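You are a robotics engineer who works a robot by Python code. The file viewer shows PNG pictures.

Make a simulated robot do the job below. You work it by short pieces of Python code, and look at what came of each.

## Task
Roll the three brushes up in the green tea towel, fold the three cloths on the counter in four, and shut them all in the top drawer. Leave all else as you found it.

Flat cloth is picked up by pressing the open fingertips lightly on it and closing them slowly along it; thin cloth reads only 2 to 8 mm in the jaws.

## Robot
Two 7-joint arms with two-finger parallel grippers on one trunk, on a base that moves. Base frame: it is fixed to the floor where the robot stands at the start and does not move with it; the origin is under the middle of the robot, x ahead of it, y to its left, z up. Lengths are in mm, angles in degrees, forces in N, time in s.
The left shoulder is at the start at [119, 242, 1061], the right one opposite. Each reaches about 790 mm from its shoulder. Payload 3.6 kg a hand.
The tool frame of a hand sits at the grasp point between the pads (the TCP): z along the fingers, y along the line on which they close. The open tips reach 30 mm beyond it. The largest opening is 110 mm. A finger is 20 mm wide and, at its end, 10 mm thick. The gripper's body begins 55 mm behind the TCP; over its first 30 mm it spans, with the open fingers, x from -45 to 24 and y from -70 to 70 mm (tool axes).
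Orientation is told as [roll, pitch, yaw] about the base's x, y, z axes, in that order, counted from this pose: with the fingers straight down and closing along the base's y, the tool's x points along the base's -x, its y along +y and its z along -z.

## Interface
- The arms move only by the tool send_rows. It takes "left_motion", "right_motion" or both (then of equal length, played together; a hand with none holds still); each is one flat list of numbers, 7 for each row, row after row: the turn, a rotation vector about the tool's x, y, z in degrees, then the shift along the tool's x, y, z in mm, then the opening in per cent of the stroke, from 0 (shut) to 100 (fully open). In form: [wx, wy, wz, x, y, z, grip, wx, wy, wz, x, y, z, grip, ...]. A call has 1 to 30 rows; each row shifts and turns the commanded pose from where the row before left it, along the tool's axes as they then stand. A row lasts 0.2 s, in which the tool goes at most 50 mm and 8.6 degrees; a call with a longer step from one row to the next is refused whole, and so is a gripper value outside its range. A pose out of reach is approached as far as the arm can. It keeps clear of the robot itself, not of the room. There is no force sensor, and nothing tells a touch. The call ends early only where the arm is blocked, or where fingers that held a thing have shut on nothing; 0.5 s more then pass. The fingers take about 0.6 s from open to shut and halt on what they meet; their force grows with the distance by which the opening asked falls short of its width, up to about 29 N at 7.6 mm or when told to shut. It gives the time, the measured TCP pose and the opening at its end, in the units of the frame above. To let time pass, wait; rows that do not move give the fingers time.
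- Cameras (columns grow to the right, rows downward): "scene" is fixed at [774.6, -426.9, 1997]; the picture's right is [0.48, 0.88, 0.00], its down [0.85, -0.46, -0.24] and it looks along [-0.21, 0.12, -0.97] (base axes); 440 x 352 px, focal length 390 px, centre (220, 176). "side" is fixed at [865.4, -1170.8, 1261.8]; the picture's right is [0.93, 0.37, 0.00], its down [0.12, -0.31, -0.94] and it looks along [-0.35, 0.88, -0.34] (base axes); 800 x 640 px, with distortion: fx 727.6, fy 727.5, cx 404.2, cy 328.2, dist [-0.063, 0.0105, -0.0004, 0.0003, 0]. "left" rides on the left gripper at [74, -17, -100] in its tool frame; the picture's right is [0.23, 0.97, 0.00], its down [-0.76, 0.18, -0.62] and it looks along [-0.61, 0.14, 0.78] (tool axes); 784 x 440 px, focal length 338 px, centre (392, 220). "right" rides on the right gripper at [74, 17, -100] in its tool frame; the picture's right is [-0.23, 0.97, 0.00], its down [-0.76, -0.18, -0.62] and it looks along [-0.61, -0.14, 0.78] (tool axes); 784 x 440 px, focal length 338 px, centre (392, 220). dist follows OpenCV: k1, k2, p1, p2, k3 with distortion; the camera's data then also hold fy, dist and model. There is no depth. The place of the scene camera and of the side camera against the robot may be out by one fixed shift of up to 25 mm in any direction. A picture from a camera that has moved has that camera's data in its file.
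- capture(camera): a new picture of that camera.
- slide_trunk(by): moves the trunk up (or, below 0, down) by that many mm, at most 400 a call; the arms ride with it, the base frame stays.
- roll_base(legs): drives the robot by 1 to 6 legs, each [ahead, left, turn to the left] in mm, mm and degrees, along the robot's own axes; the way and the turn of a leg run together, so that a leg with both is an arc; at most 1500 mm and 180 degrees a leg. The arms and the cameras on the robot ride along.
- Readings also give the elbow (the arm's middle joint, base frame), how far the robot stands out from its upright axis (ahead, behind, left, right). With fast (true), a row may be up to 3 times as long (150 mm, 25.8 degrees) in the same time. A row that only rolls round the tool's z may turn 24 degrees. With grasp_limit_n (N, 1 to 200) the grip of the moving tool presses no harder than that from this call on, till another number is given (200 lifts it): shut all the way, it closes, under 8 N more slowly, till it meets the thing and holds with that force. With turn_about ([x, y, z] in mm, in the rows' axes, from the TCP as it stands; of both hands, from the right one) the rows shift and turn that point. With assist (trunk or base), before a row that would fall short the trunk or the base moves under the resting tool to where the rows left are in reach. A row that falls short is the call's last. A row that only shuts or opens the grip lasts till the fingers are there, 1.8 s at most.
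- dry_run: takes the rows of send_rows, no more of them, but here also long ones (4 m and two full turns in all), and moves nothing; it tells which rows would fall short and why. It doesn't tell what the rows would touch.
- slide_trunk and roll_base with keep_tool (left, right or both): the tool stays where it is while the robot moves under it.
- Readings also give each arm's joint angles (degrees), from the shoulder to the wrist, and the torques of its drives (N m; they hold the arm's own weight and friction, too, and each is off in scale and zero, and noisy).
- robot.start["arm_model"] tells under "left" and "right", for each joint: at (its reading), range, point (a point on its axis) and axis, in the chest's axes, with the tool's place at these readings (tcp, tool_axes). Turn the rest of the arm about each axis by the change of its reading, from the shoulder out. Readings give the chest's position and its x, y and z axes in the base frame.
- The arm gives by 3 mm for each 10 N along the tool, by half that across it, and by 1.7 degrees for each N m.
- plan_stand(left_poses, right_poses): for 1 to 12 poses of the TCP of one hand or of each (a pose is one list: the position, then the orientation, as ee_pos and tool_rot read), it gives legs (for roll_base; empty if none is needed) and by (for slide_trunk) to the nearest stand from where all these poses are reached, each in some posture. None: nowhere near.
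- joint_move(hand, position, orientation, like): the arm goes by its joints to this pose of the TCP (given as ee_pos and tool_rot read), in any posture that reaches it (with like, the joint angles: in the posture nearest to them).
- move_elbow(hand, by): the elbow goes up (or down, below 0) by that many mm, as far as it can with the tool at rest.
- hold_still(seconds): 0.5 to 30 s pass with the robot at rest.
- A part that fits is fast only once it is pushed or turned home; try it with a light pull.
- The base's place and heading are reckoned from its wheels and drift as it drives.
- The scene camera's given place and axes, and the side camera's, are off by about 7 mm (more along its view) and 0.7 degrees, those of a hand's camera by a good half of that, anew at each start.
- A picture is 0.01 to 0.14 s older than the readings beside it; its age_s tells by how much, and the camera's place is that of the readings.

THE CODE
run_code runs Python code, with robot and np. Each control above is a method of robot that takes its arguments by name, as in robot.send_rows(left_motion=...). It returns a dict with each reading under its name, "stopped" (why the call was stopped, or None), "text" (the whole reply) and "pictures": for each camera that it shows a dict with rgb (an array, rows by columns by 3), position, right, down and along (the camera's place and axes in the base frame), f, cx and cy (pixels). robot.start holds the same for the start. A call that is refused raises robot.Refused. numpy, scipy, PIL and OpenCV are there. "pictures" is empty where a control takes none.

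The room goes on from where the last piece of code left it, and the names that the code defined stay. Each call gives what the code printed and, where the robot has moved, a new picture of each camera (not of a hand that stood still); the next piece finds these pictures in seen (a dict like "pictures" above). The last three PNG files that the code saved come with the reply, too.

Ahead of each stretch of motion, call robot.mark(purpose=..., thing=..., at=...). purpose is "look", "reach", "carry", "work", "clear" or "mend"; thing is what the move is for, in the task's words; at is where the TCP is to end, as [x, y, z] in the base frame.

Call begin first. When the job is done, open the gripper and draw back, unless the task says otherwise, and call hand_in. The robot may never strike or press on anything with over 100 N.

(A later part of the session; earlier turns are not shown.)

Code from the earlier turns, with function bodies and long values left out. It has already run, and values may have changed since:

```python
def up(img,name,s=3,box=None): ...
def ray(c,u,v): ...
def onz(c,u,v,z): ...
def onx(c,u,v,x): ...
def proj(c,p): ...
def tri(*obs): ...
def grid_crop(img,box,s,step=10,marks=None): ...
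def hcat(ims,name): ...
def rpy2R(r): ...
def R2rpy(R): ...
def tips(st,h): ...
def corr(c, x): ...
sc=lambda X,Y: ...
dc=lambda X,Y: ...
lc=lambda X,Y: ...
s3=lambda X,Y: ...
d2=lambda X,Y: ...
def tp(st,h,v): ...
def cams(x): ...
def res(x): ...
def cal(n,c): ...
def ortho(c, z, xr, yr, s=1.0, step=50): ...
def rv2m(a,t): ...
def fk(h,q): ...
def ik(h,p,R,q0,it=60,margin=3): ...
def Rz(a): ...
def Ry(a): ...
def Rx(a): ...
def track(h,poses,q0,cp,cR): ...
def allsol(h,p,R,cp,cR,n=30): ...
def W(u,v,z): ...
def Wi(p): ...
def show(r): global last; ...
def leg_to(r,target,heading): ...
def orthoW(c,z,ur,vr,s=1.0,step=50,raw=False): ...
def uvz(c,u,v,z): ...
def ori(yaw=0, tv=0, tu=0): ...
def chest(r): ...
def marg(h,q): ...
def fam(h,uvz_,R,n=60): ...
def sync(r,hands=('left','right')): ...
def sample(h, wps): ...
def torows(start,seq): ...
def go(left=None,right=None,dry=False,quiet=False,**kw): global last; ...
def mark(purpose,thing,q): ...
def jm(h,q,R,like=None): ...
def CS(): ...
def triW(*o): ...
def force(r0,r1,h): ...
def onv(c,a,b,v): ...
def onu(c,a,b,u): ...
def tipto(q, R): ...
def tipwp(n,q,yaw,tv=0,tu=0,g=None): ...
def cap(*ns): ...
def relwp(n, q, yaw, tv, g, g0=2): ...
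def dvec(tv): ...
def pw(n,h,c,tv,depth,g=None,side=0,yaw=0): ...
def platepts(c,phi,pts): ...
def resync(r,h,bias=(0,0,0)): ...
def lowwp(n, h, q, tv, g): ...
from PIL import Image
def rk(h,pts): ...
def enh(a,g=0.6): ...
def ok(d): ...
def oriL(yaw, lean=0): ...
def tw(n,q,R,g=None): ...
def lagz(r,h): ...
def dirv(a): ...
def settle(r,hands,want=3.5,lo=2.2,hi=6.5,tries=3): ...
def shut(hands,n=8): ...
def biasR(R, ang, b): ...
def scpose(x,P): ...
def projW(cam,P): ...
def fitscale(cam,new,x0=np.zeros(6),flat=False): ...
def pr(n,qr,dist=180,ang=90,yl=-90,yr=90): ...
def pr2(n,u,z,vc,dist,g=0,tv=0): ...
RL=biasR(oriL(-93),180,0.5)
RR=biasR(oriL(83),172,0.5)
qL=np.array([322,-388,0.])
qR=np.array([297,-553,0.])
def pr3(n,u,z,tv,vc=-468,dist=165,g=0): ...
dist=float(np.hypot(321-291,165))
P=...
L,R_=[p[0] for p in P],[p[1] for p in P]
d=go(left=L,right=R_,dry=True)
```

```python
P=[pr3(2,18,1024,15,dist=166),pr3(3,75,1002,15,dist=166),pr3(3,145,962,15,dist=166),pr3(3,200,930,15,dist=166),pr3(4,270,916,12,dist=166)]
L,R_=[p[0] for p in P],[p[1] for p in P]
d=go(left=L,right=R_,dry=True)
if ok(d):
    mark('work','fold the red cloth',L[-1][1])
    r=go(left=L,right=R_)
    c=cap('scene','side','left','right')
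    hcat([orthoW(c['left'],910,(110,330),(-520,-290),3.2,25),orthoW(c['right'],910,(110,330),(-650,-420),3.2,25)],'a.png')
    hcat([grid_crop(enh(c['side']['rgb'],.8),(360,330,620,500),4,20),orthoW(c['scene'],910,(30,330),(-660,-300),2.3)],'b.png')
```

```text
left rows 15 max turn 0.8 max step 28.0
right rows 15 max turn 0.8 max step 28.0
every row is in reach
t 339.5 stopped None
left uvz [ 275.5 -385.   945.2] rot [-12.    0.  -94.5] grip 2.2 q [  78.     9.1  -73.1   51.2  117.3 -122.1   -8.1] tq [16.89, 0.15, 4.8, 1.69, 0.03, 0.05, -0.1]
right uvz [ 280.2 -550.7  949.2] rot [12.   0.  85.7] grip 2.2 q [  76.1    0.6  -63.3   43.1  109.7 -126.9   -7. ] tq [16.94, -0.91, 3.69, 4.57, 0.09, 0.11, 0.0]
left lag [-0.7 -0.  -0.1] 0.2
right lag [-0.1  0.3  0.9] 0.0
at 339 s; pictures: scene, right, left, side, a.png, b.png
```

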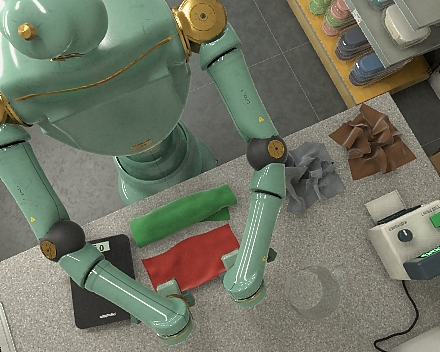

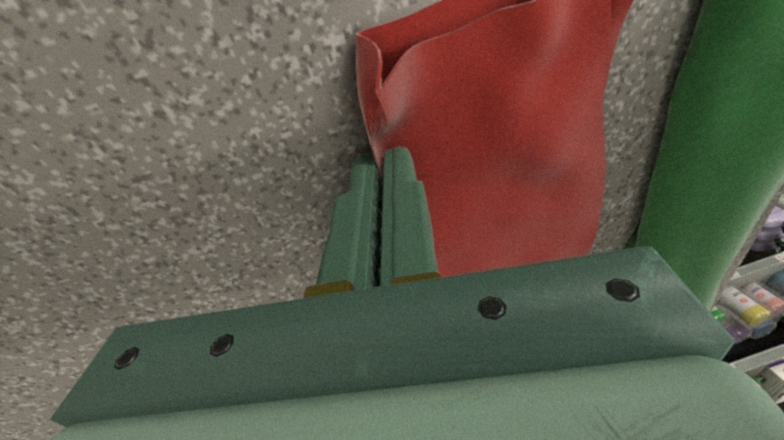

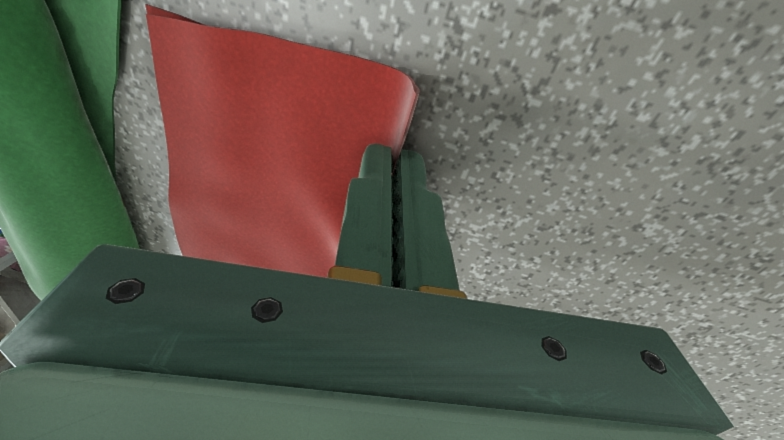

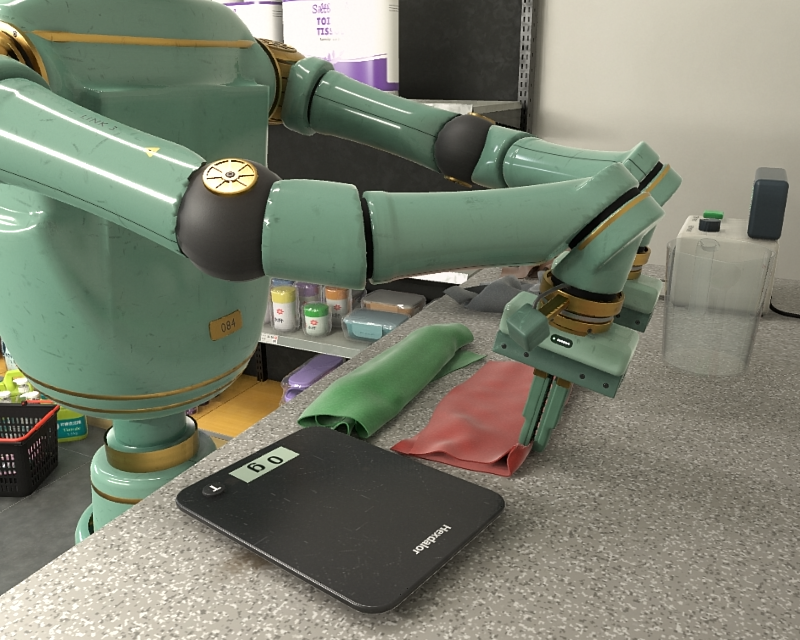

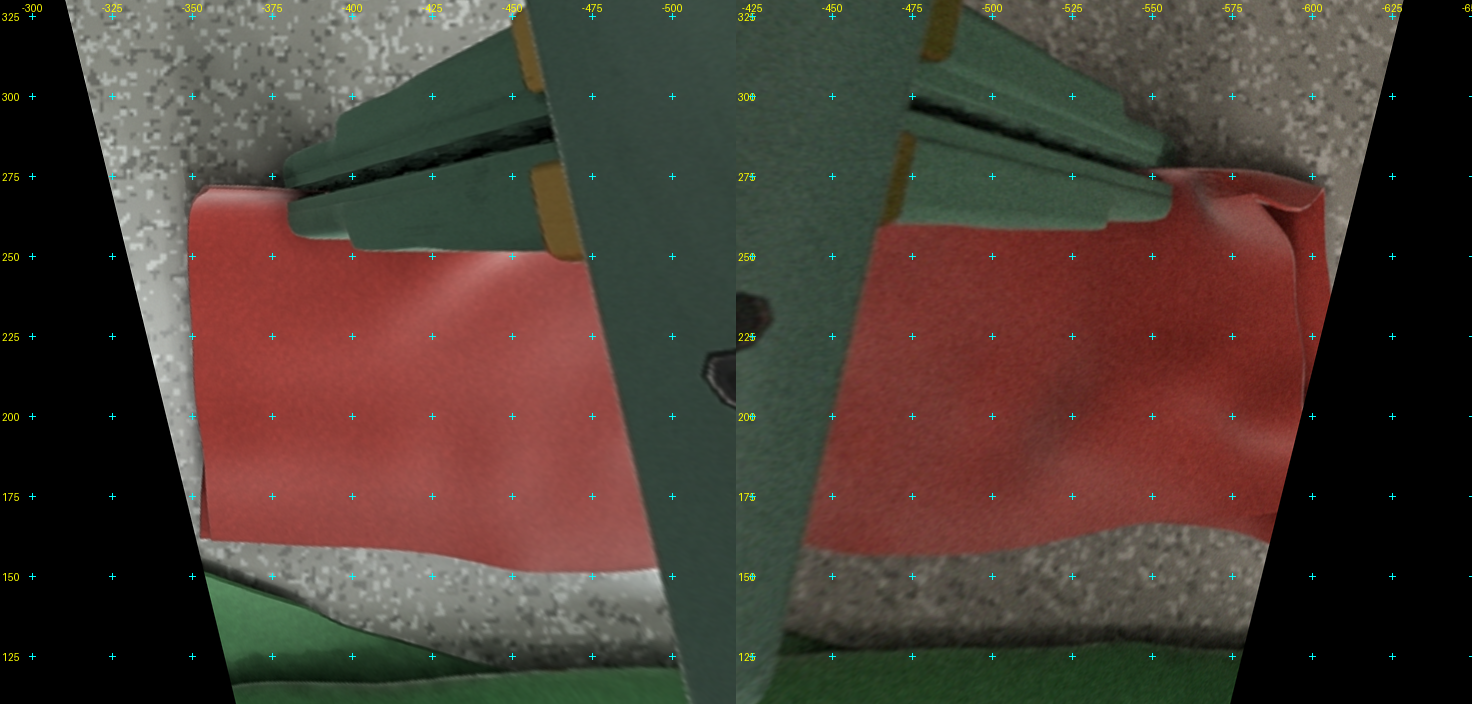

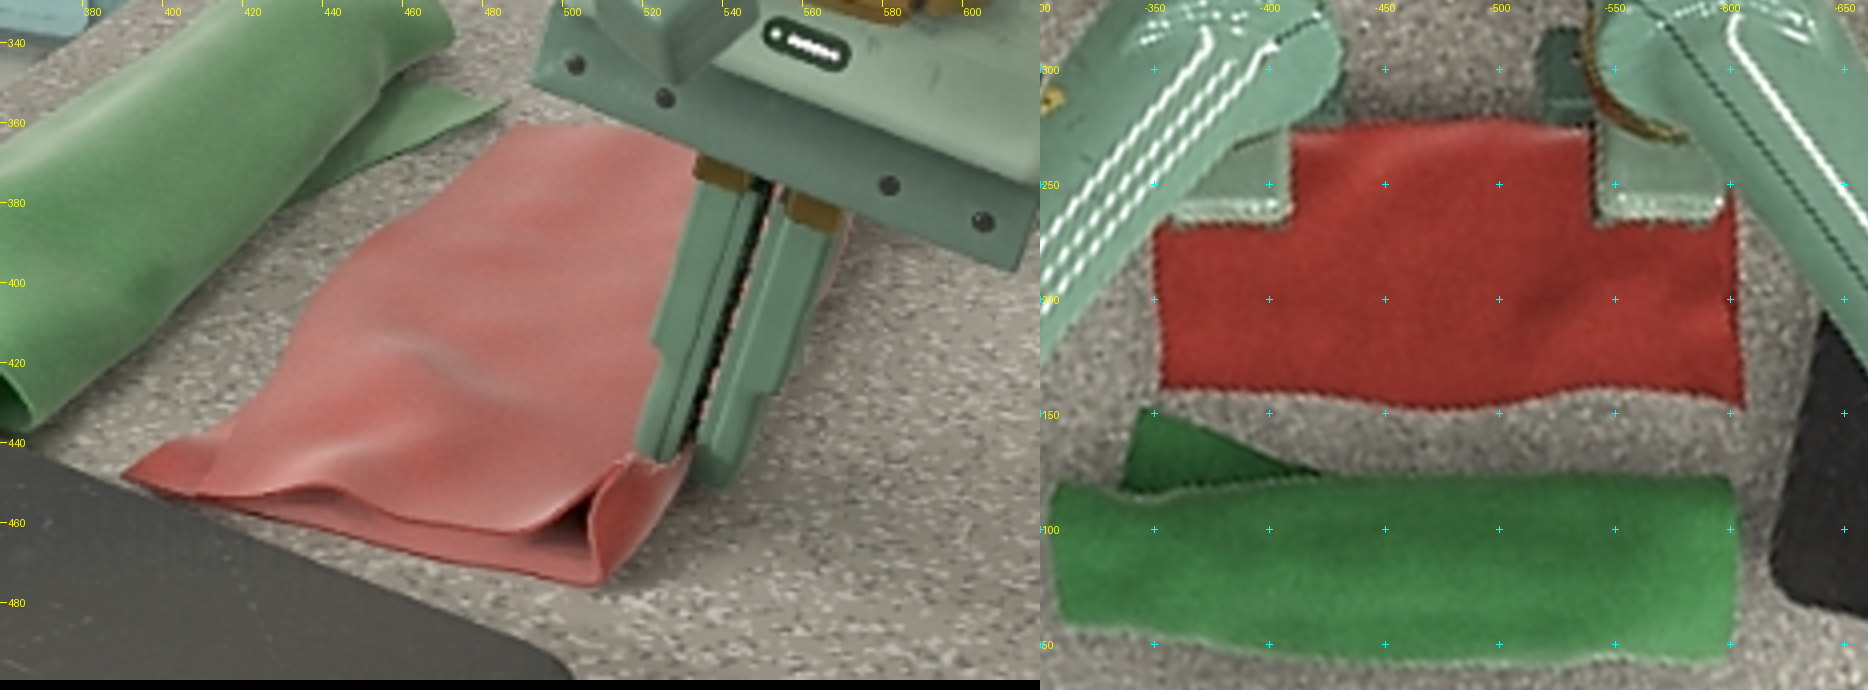

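```python
L1=[tipwp(1,(271,-385,916),-90,12,0,8),tipwp(3,(288,-385,917),-90,4,0,24),tipwp(3,(283,-390,965),-90,0,0,30)]
R1=[tipwp(1,(275,-551,919),90,12,0,8),tipwp(3,(292,-551,920),90,4,0,24),tipwp(3,(287,-560,968),90,0,0,30)]
L2=[tipwp(7,(219,-476,945),0,0,0,48)]
R2=[tipwp(7,(190,-690,1050),90,0,0,30)]
L2=[tipwp(11,(219,-476,945),0,0,0,48)];R2=[tipwp(8,(190,-690,1050),90,0,0,30)]
d=go(left=L1+L2,right=R1+R2,dry=True)
if ok(d):
    mark('clear','the red cloth',L1[-1][1])
    r=go(left=L1,right=R1,quiet=True)
    c1=cap('scene','side','left','right')
    mark('reach','the red cloth',L2[-1][1])
    r=go(left=L2,right=R2)
    c=cap('scene','side','left','right')
    hcat([orthoW(c1['left'],910,(110,330),(-520,-290),3.2,25),orthoW(c1['right'],910,(110,330),(-650,-420),3.2,25)],'a.png')
    orthoW(c['left'],910,(110,330),(-650,-300),3.2,25).save('b.png')
```

```text
left rows 18 max turn 8.2 max step 21.1
right rows 18 max turn 2.7 max step 28.9
every row is in reach
left lag [-1.1  0.1 -0.4] 0.1
right lag [-1.7  1.   0.8] 0.2
t 344.1 stopped None
left uvz [ 217.5 -476.6  974.8] rot [ 0.2 -0.3 -4.4] grip 48.1 q [  86.9    9.9  -89.4   78.4  114.2 -105.6  102. ] tq [15.19, -0.31, 7.08, 0.25, 0.01, 0.04, -0.21]
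right uvz [ 189.  -689.5 1080.8] rot [ 0.   0.  85.7] grip 31.3 q [  83.5   41.4  -66.3  104.1  135.5 -136.2   21.2] tq [13.6, 0.57, 6.35, 0.77, 0.01, 0.07, -0.01]
left lag [-1.5 -0.6 -0.2] 0.4
right lag [-1.   0.5  0.8] 0.0
at 344 s; pictures: scene, right, left, side, a.png, b.png
```

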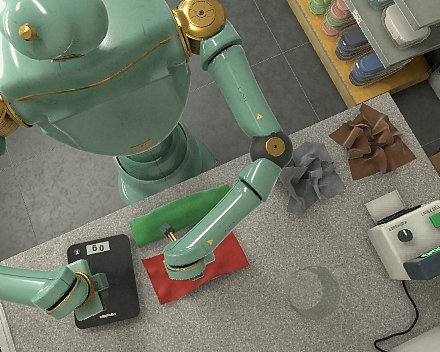

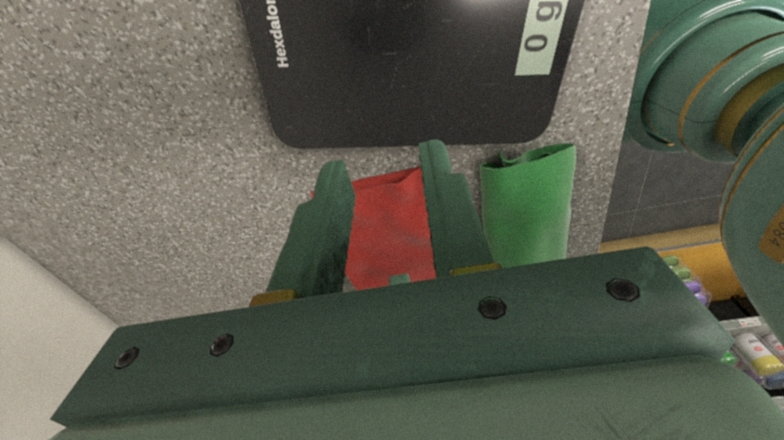

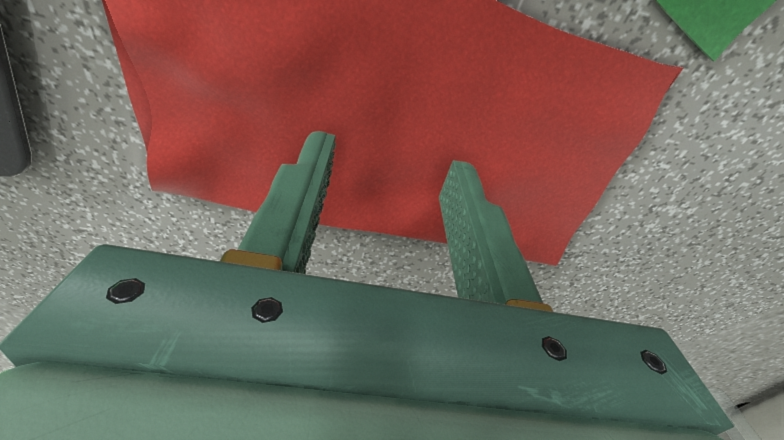

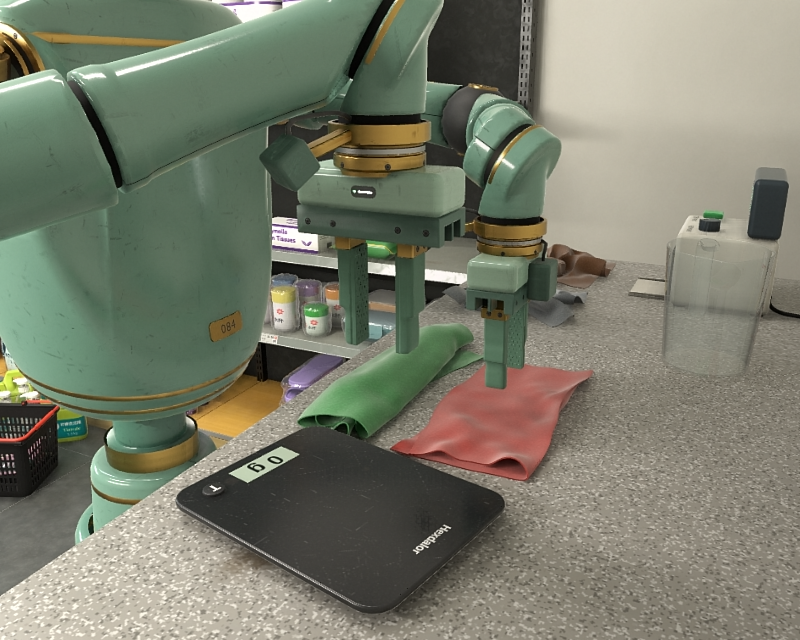

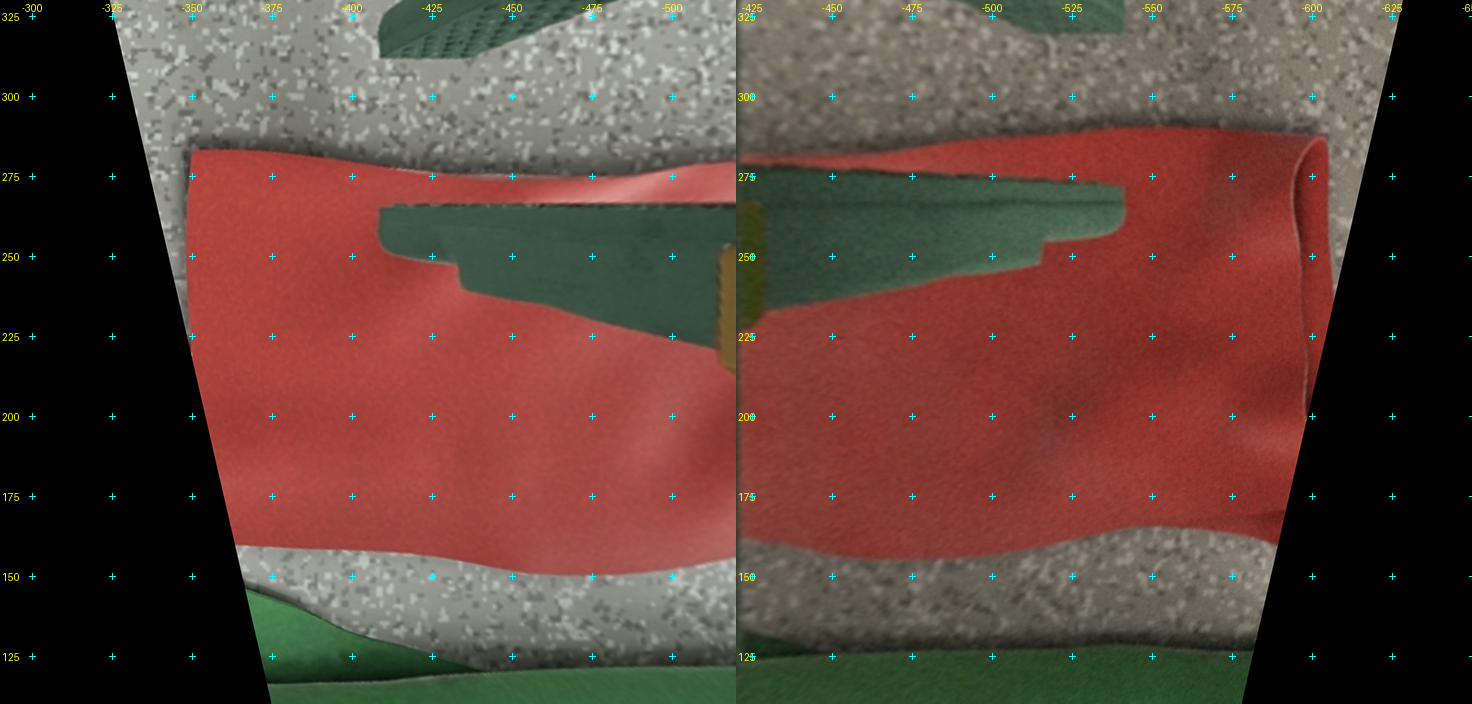

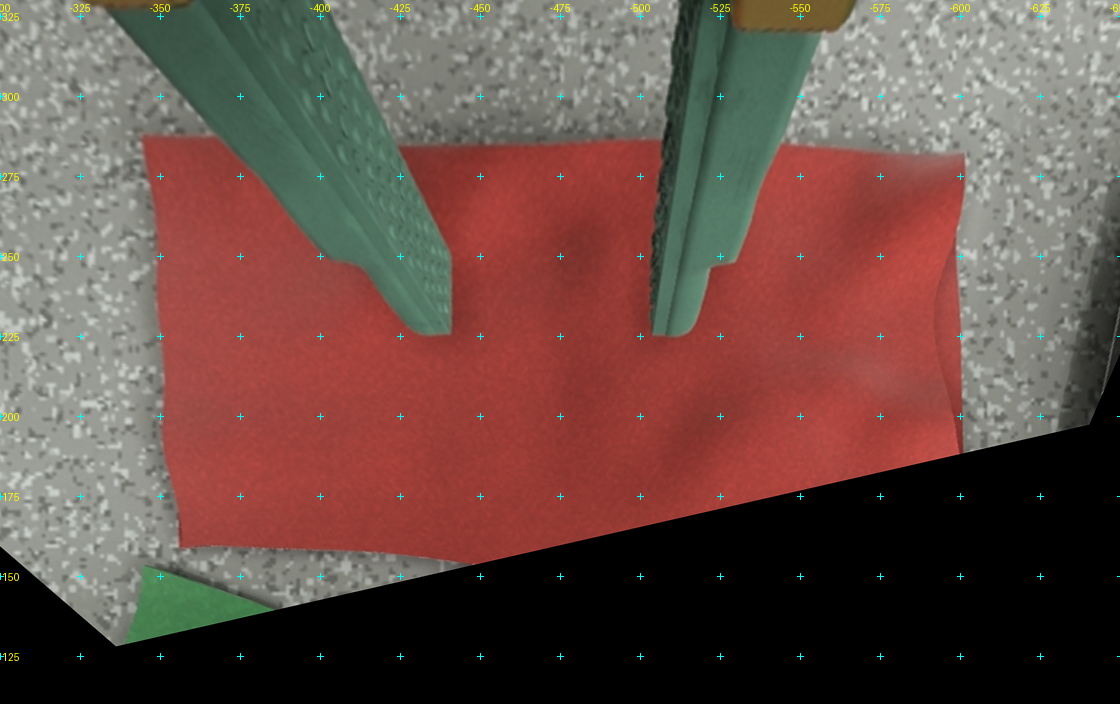

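```python
L=[tw(3,(221,-476,903),biasR(oriL(0),-90,0.4),48)]
mark('reach','the red cloth',L[-1][1])
r=go(left=L);r=settle(r,['left'],want=4.5,lo=3.2)
c1=cap('left','side','scene')
r=go(left=[(4,None,None,30)])
c=cap('left','side','scene')
hcat([orthoW(c1['left'],910,(130,310),(-630,-320),2.6,25),orthoW(c['left'],910,(130,310),(-630,-320),2.6,25)],'a.png')
```

```text
t 345.2 stopped None
left uvz [ 219.3 -476.4  936.5] rot [ 0.2 -0.1 -4.5] grip 48.1 q [  82.5    8.8  -90.    75.   109.1 -102.2   98.4] tq [11.77, 0.29, 4.23, 0.3, 0.0, 0.04, -0.1]
right uvz [ 188.2 -689.4 1080.9] rot [ 0.   0.  85.8] grip 31.3 q [  83.4   41.4  -66.3  104.1  135.4 -136.2   21.2] tq [13.51, 1.64, 6.71, 1.48, 0.05, 0.05, 0.03]
left lag [-1.7 -0.2  3.5] 0.3
t 346.3 stopped None
left uvz [ 219.5 -476.3  936.6] rot [ 0.1 -0.1 -4.6] grip 29.7 q [  82.5    8.9  -90.    75.2  109.1 -102.1   98.3] tq [11.61, -0.98, 4.35, 0.35, 0.18, 0.08, -0.07]
right uvz [ 188.2 -689.5 1080.8] rot [ 0.   0.  85.7] grip 31.3 q [  83.5   41.4  -66.3  104.2  135.5 -136.2   21.2] tq [13.8, 1.05, 6.77, 0.77, 0.03, 0.02, 0.01]
left lag [-1.5 -0.1  3.6] 0.5
at 346 s; pictures: scene, left, side, a.png
```

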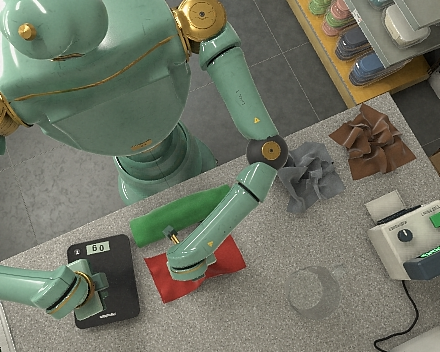

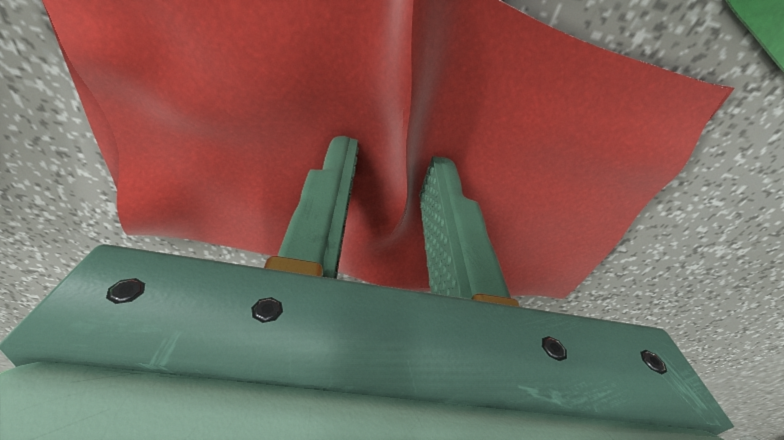

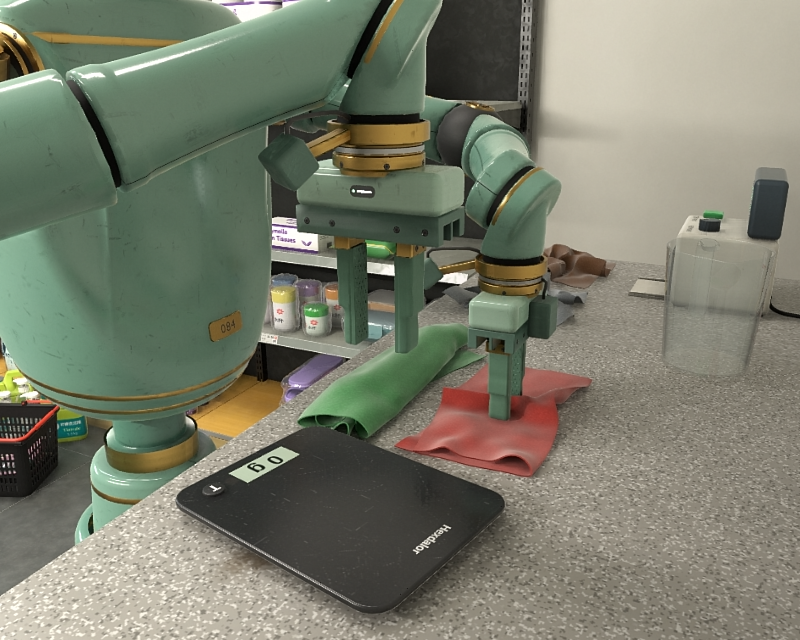

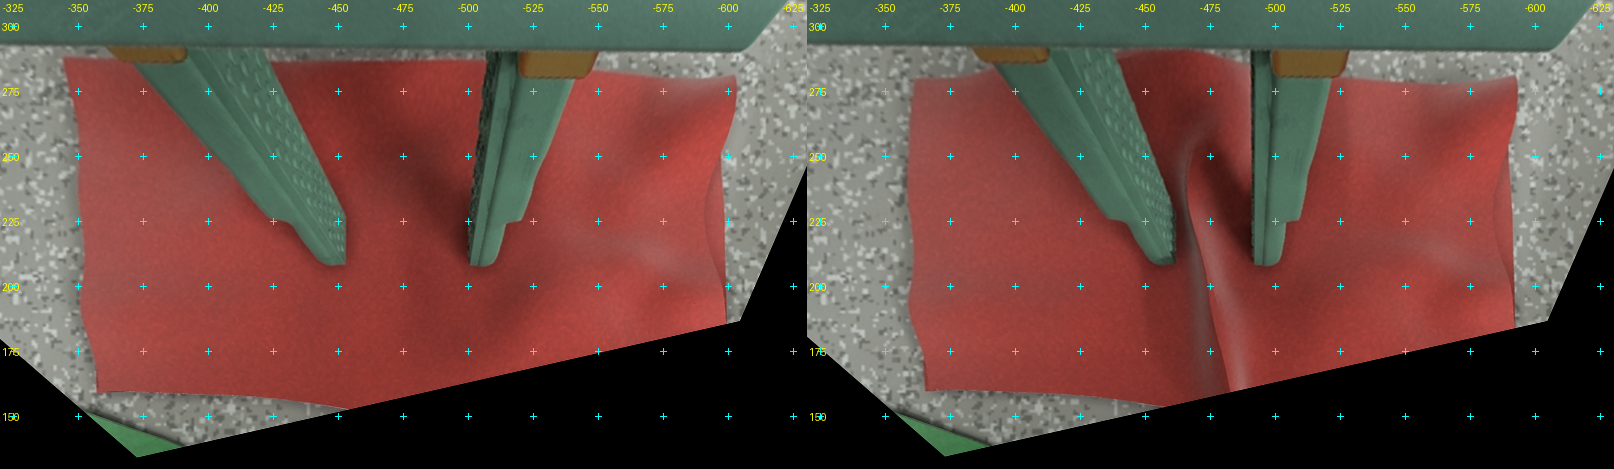

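```python
r=go(left=[(5,None,None,0),(1,None,None,0)])
if r['left_grip_width']>3.2:
    L=[tipwp(6,(218,-474,1045),0,0,0,0),tipwp(12,(35,-425,1062),-90,15,0,0)]
    d=go(left=L,dry=True)
    if ok(d):
        mark('work','fold the red cloth',L[-1][1])
        r=go(left=L)
        c=cap('scene','side','left','right')
        hcat([grid_crop(enh(c['side']['rgb'],.8),(280,190,460,400),4,20),grid_crop(enh(c['left']['rgb']),(300,0,500,200),4,10)],'a.png')
```

```text
t 353.3 stopped None
left uvz [ 219.4 -476.9  936.8] rot [ 0.2 -0.1 -4.2] grip 5.4 q [  82.6    8.8  -90.    75.1  109.1 -102.1   98.7] tq [11.88, -0.03, 4.26, -0.27, -0.13, -0.24, -0.11]
right uvz [ 188.1 -689.6 1080.9] rot [ 0.   0.  85.7] grip 31.3 q [  83.5   41.4  -66.3  104.2  135.5 -136.2   21.2] tq [13.83, 1.46, 6.55, 0.96, 0.02, -0.01, 0.02]
left lag [-1.6 -0.6  3.8] 0.2
left rows 18 max turn 7.6 max step 30.8
every row is in reach
t 357.5 stopped None
left uvz [  41.3 -425.  1090.7] rot [-14.8   0.  -94.4] grip 2.7 q [  88.3   23.5  -73.8  117.   152.1 -130.6   53.5] tq [11.78, -0.34, 6.49, -0.74, 0.2, 0.08, -0.2]
right uvz [ 188.7 -689.4 1080.6] rot [ 0.   0.  85.8] grip 31.3 q [  83.4   41.4  -66.3  104.2  135.4 -136.2   21.2] tq [13.65, 1.29, 6.6, 0.97, 0.01, 0.01, 0.02]
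left lag [-1.4 -0.  -0.3] 0.2
at 359 s; pictures: scene, left, side, a.png
```

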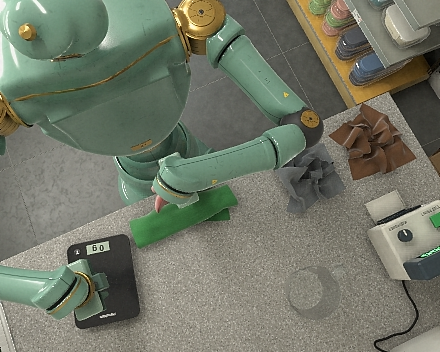

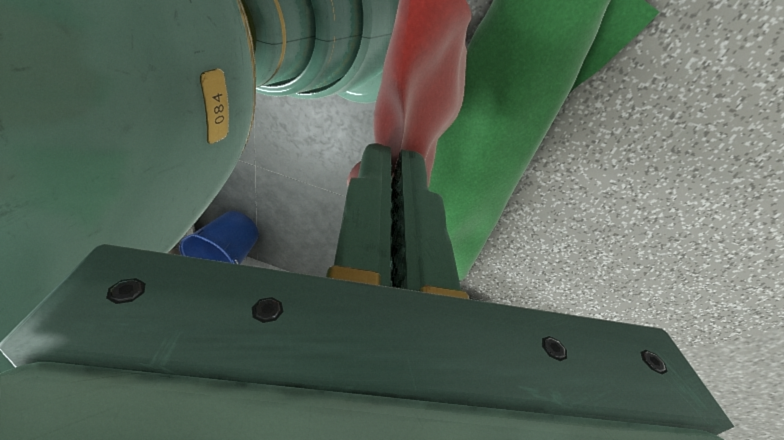

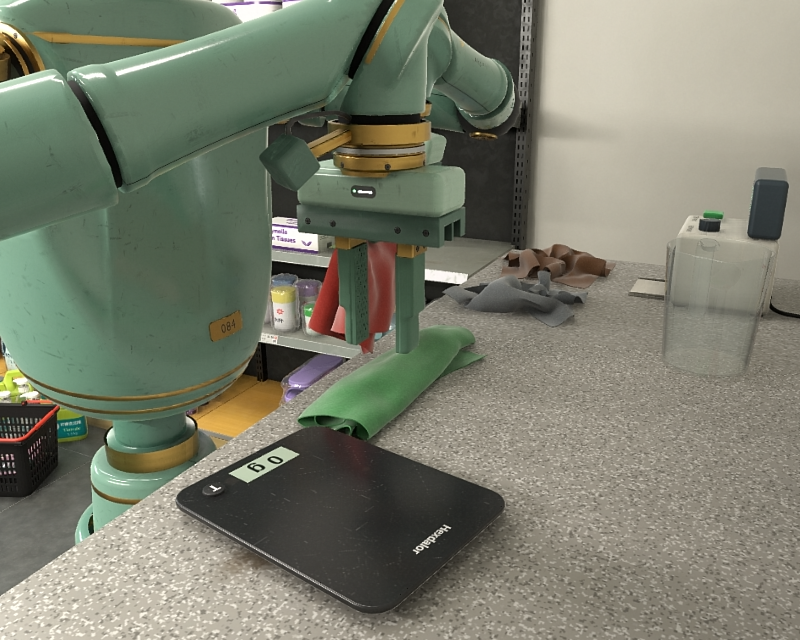

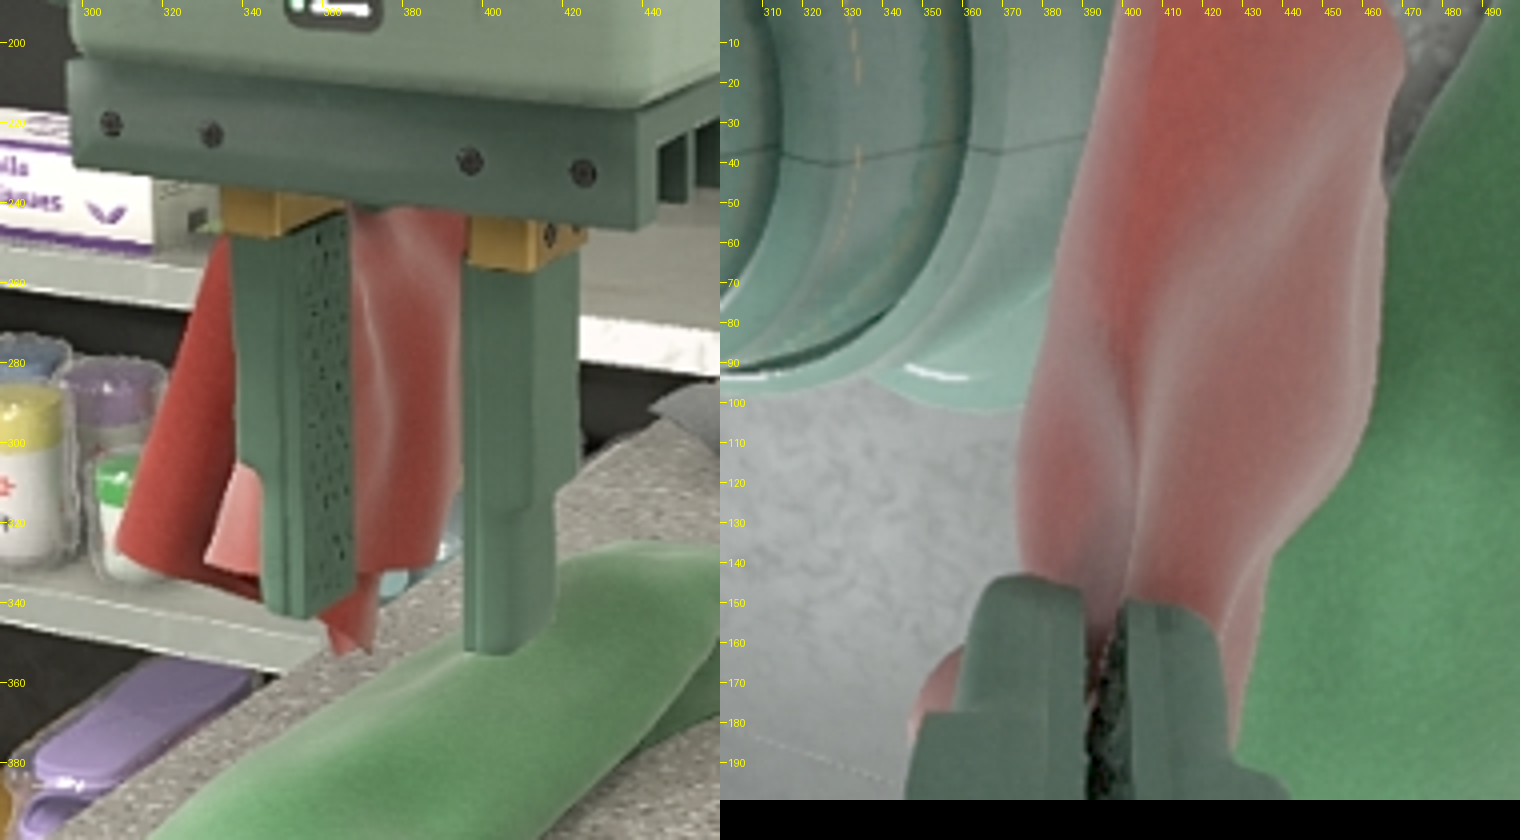

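```python
print([onv(c['side'],a,b,v) for a,b,v in ((365,353,-390),(310,328,-470),(331,331,-470),(386,331,-400))])
def path(u0,tv0,v=-425):
    return [tipwp(3,(u0,v,1040),-90,tv0,0,0),tipwp(2,(u0+5,v,1012),-90,tv0,0,0),tipwp(3,(70,v,1000),-90,tv0,0,0),tipwp(3,(145,v,962),-90,18,0,0),tipwp(3,(200,v,932),-90,14,0,0),tipwp(4,(272,v,919),-90,8,0,0)]
for u0,tv0 in((-20,22),(-10,20),(0,18)):
    d=go(left=path(u0,tv0),dry=True)
    if ok(d):break
print(u0,tv0)
```

```text
[array([   8.3, -390. ,  905.9]), array([ -19.2, -470. ,  960.8]), array([   9.3, -470. ,  961.3]), array([  43.9, -400. ,  943.8])]
left rows 18 max turn 2.3 max step 32.6
every row is in reach
-20 22
at 359 s; pictures: scene, side
```

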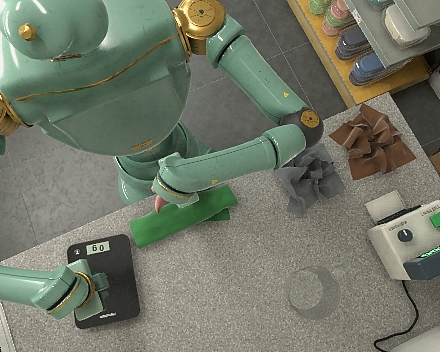

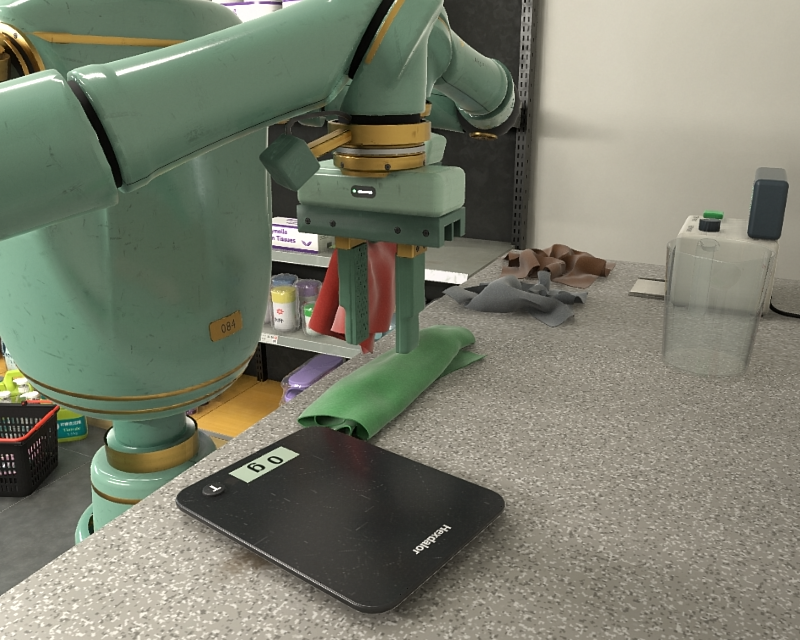

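```python
L=path(-20,22)
mark('work','fold the red cloth',L[-1][1])
r=go(left=L)
c=cap('scene','side','left','right')
hcat([grid_crop(enh(c['side']['rgb'],.8),(400,330,620,450),4,20),orthoW(c['left'],915,(110,330),(-540,-310),3.2,25)],'a.png')
```

```text
t 363.0 stopped None
left uvz [ 274.6 -424.7  948.7] rot [ -8.1   0.2 -94.3] grip 2.7 q [  70.7    1.9  -55.1   52.9  102.6 -132.    -0.8] tq [16.07, -1.63, 4.11, 2.72, -0.05, 0.01, -0.2]
right uvz [ 188.5 -689.4 1080.6] rot [ 0.   0.  85.8] grip 31.3 q [  83.4   41.4  -66.3  104.2  135.5 -136.2   21.2] tq [13.83, 1.22, 6.74, 1.14, 0.04, 0.0, 0.04]
left lag [-1.6  0.3 -0. ] 0.2
at 363 s; pictures: scene, left, side, a.png
```

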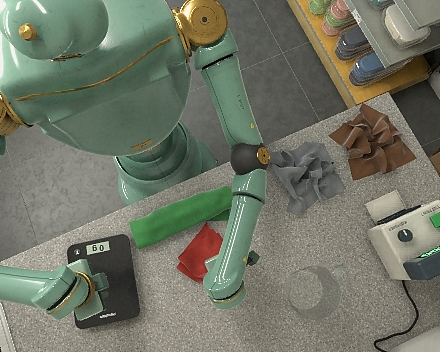

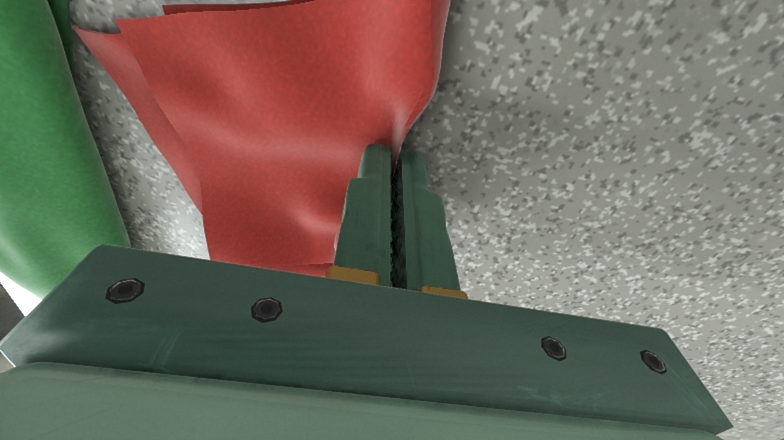

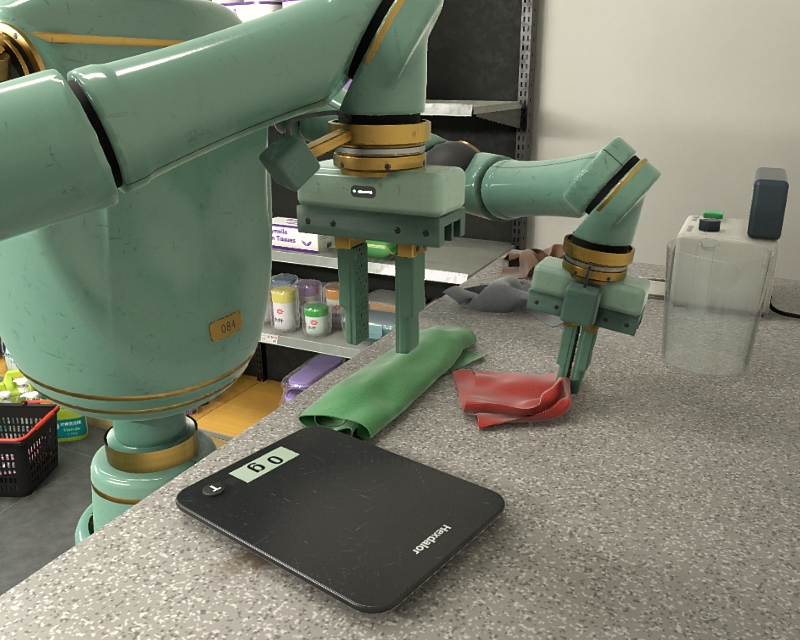

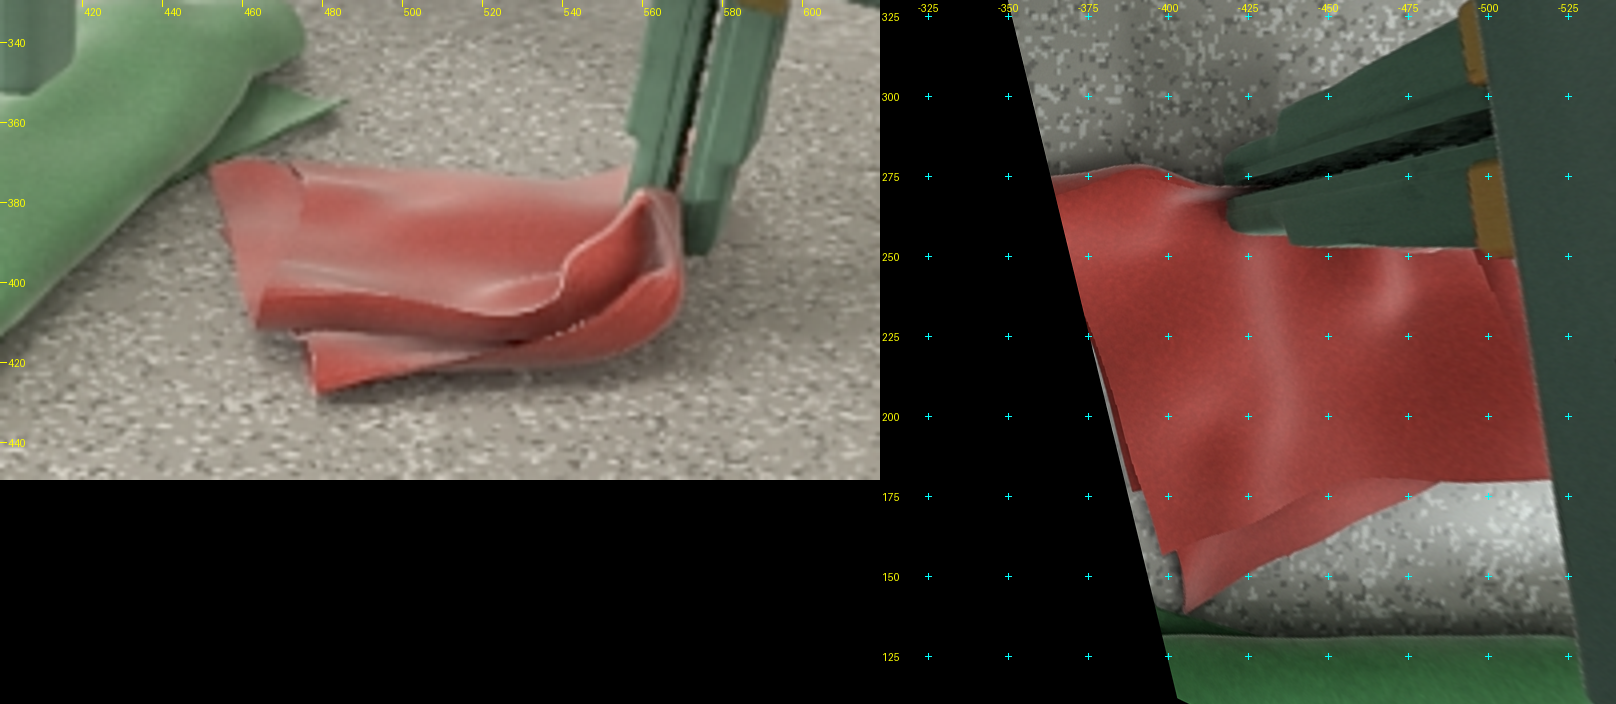

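```python
L1=[tipwp(1,(273,-425,919),-90,8,0,8),tipwp(3,(292,-425,920),-90,2,0,26),tipwp(4,(270,-400,990),-90,0,0,50)]
d=go(left=L1,dry=True)
if ok(d):
    mark('clear','the red cloth',L1[-1][1])
    r=go(left=L1)
    c=cap('scene','side','left','right')
    hcat([grid_crop(enh(c['side']['rgb'],.8),(280,310,620,450),3,20),orthoW(c['scene'],918,(20,330),(-640,-290),2.2,25)],'b.png')
    orthoW(c['left'],915,(30,330),(-560,-300),3.2,25).save('a.png')
```

```text
left rows 8 max turn 2.0 max step 24.5
every row is in reach
t 365.0 stopped None
left uvz [ 268.2 -400.2 1019.5] rot [  0.1   0.  -94.2] grip 49.7 q [  74.4   12.2  -57.5   73.6  113.2 -138.6   13.3] tq [16.3, -0.12, 5.28, 2.36, 0.07, -0.09, -0.08]
right uvz [ 188.7 -689.5 1080.4] rot [ 0.1  0.  85.7] grip 31.3 q [  83.4   41.4  -66.3  104.2  135.5 -136.2   21.2] tq [14.28, 0.82, 6.45, 1.14, 0.07, 0.01, 0.03]
left lag [-1.8 -0.2 -0.5] 0.1
at 365 s; pictures: scene, left, side, b.png, a.png
```

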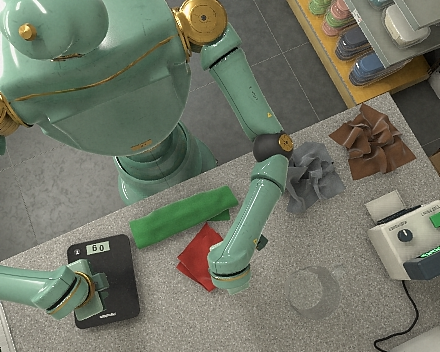

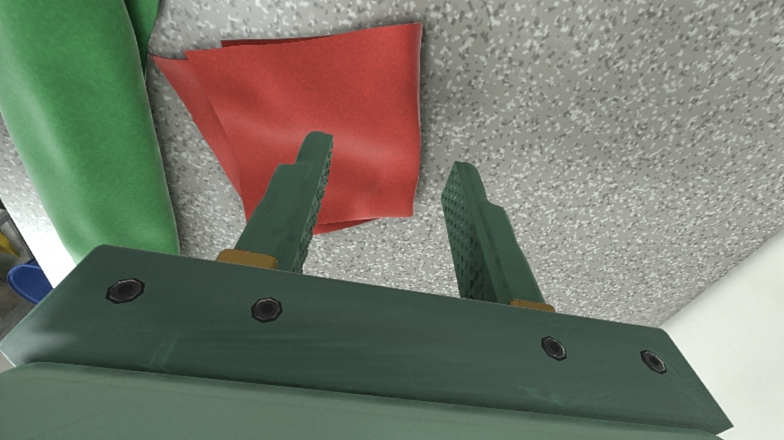

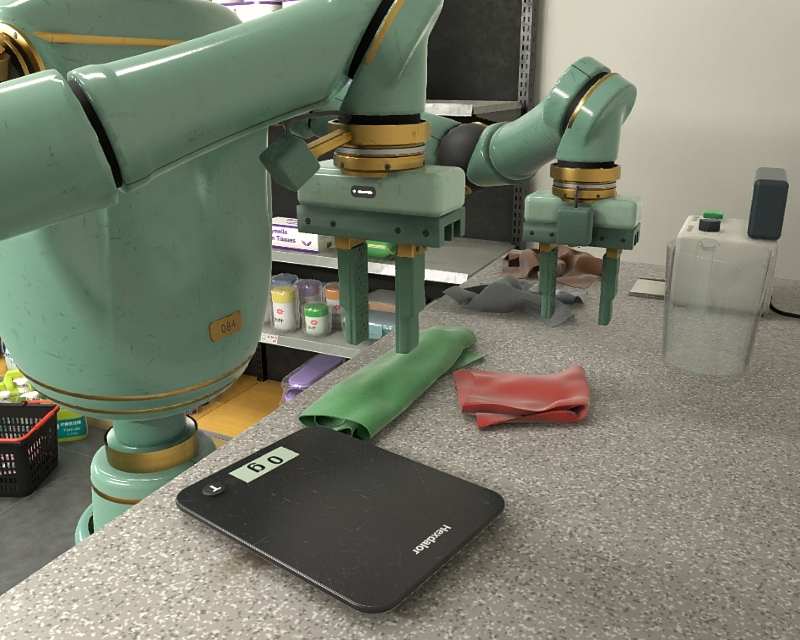

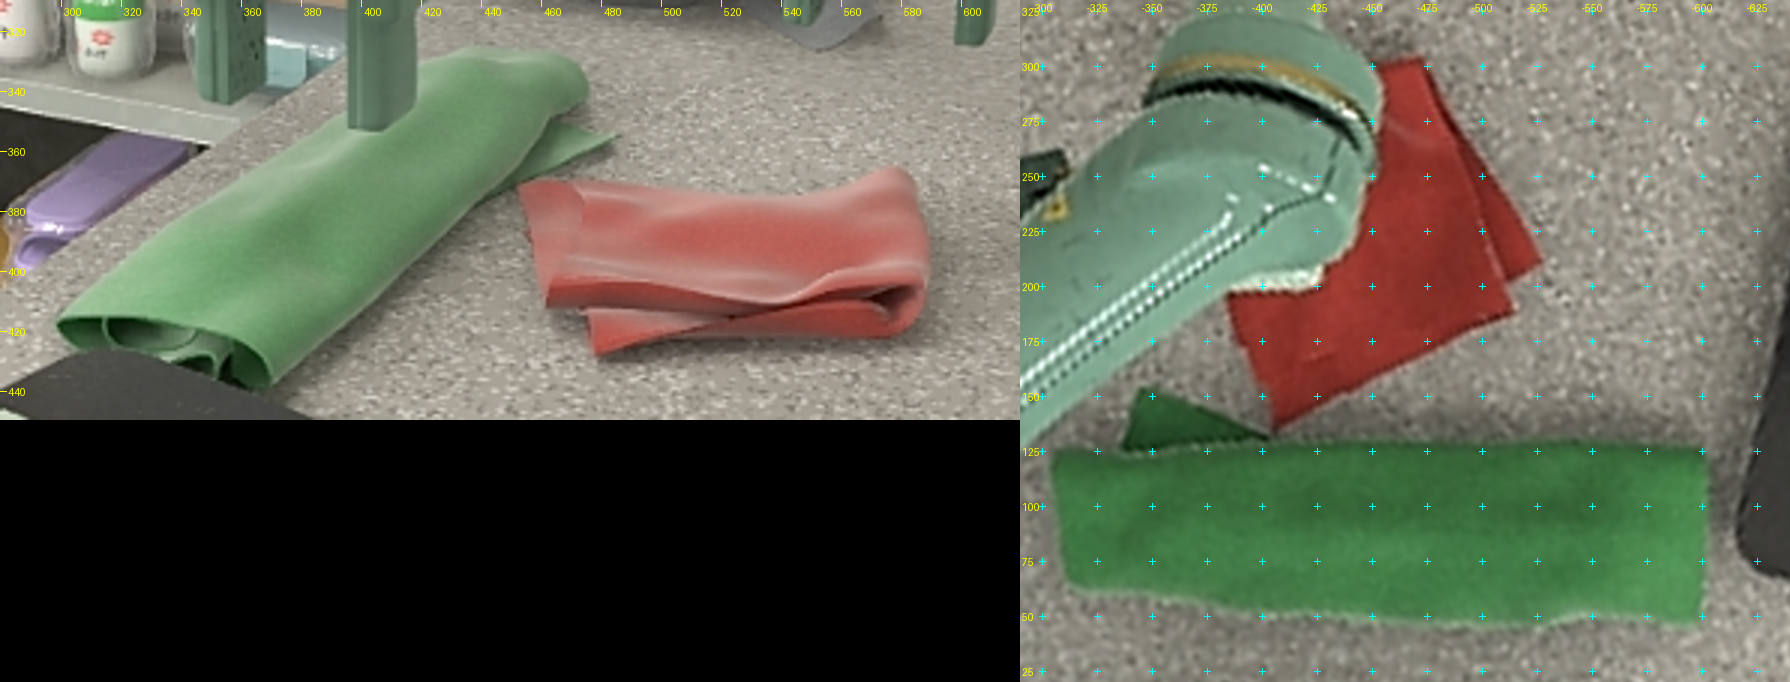

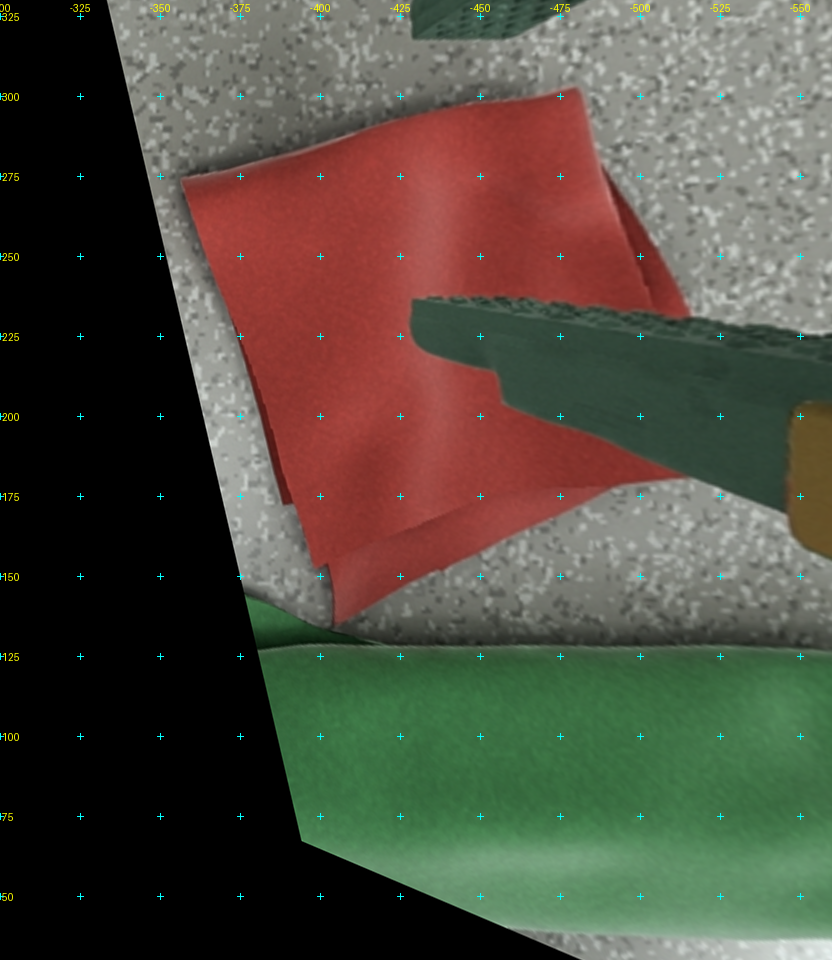

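```python
print({k:v for k,v in r.items() if 'base' in k or 'chest' in k or 'stands' in k})
tb=W(-330,-150,0);leg=leg_to(r,tb[:2],-4.28);print(leg)
```

```text
{'stands out': [610.0, 280.0, 360.0, 500.0], 'chest position': [246.0, -467.0, 1235.9], 'chest axes': [[0.9915, -0.0734, -0.1075], [0.0739, 0.9973, 0.0001], [0.1072, -0.0081, 0.9942]]}
[-47.599934379401745, 336.668548414509, -0.1800000000000006]
at 365 s; pictures: none, as the robot has not moved
```

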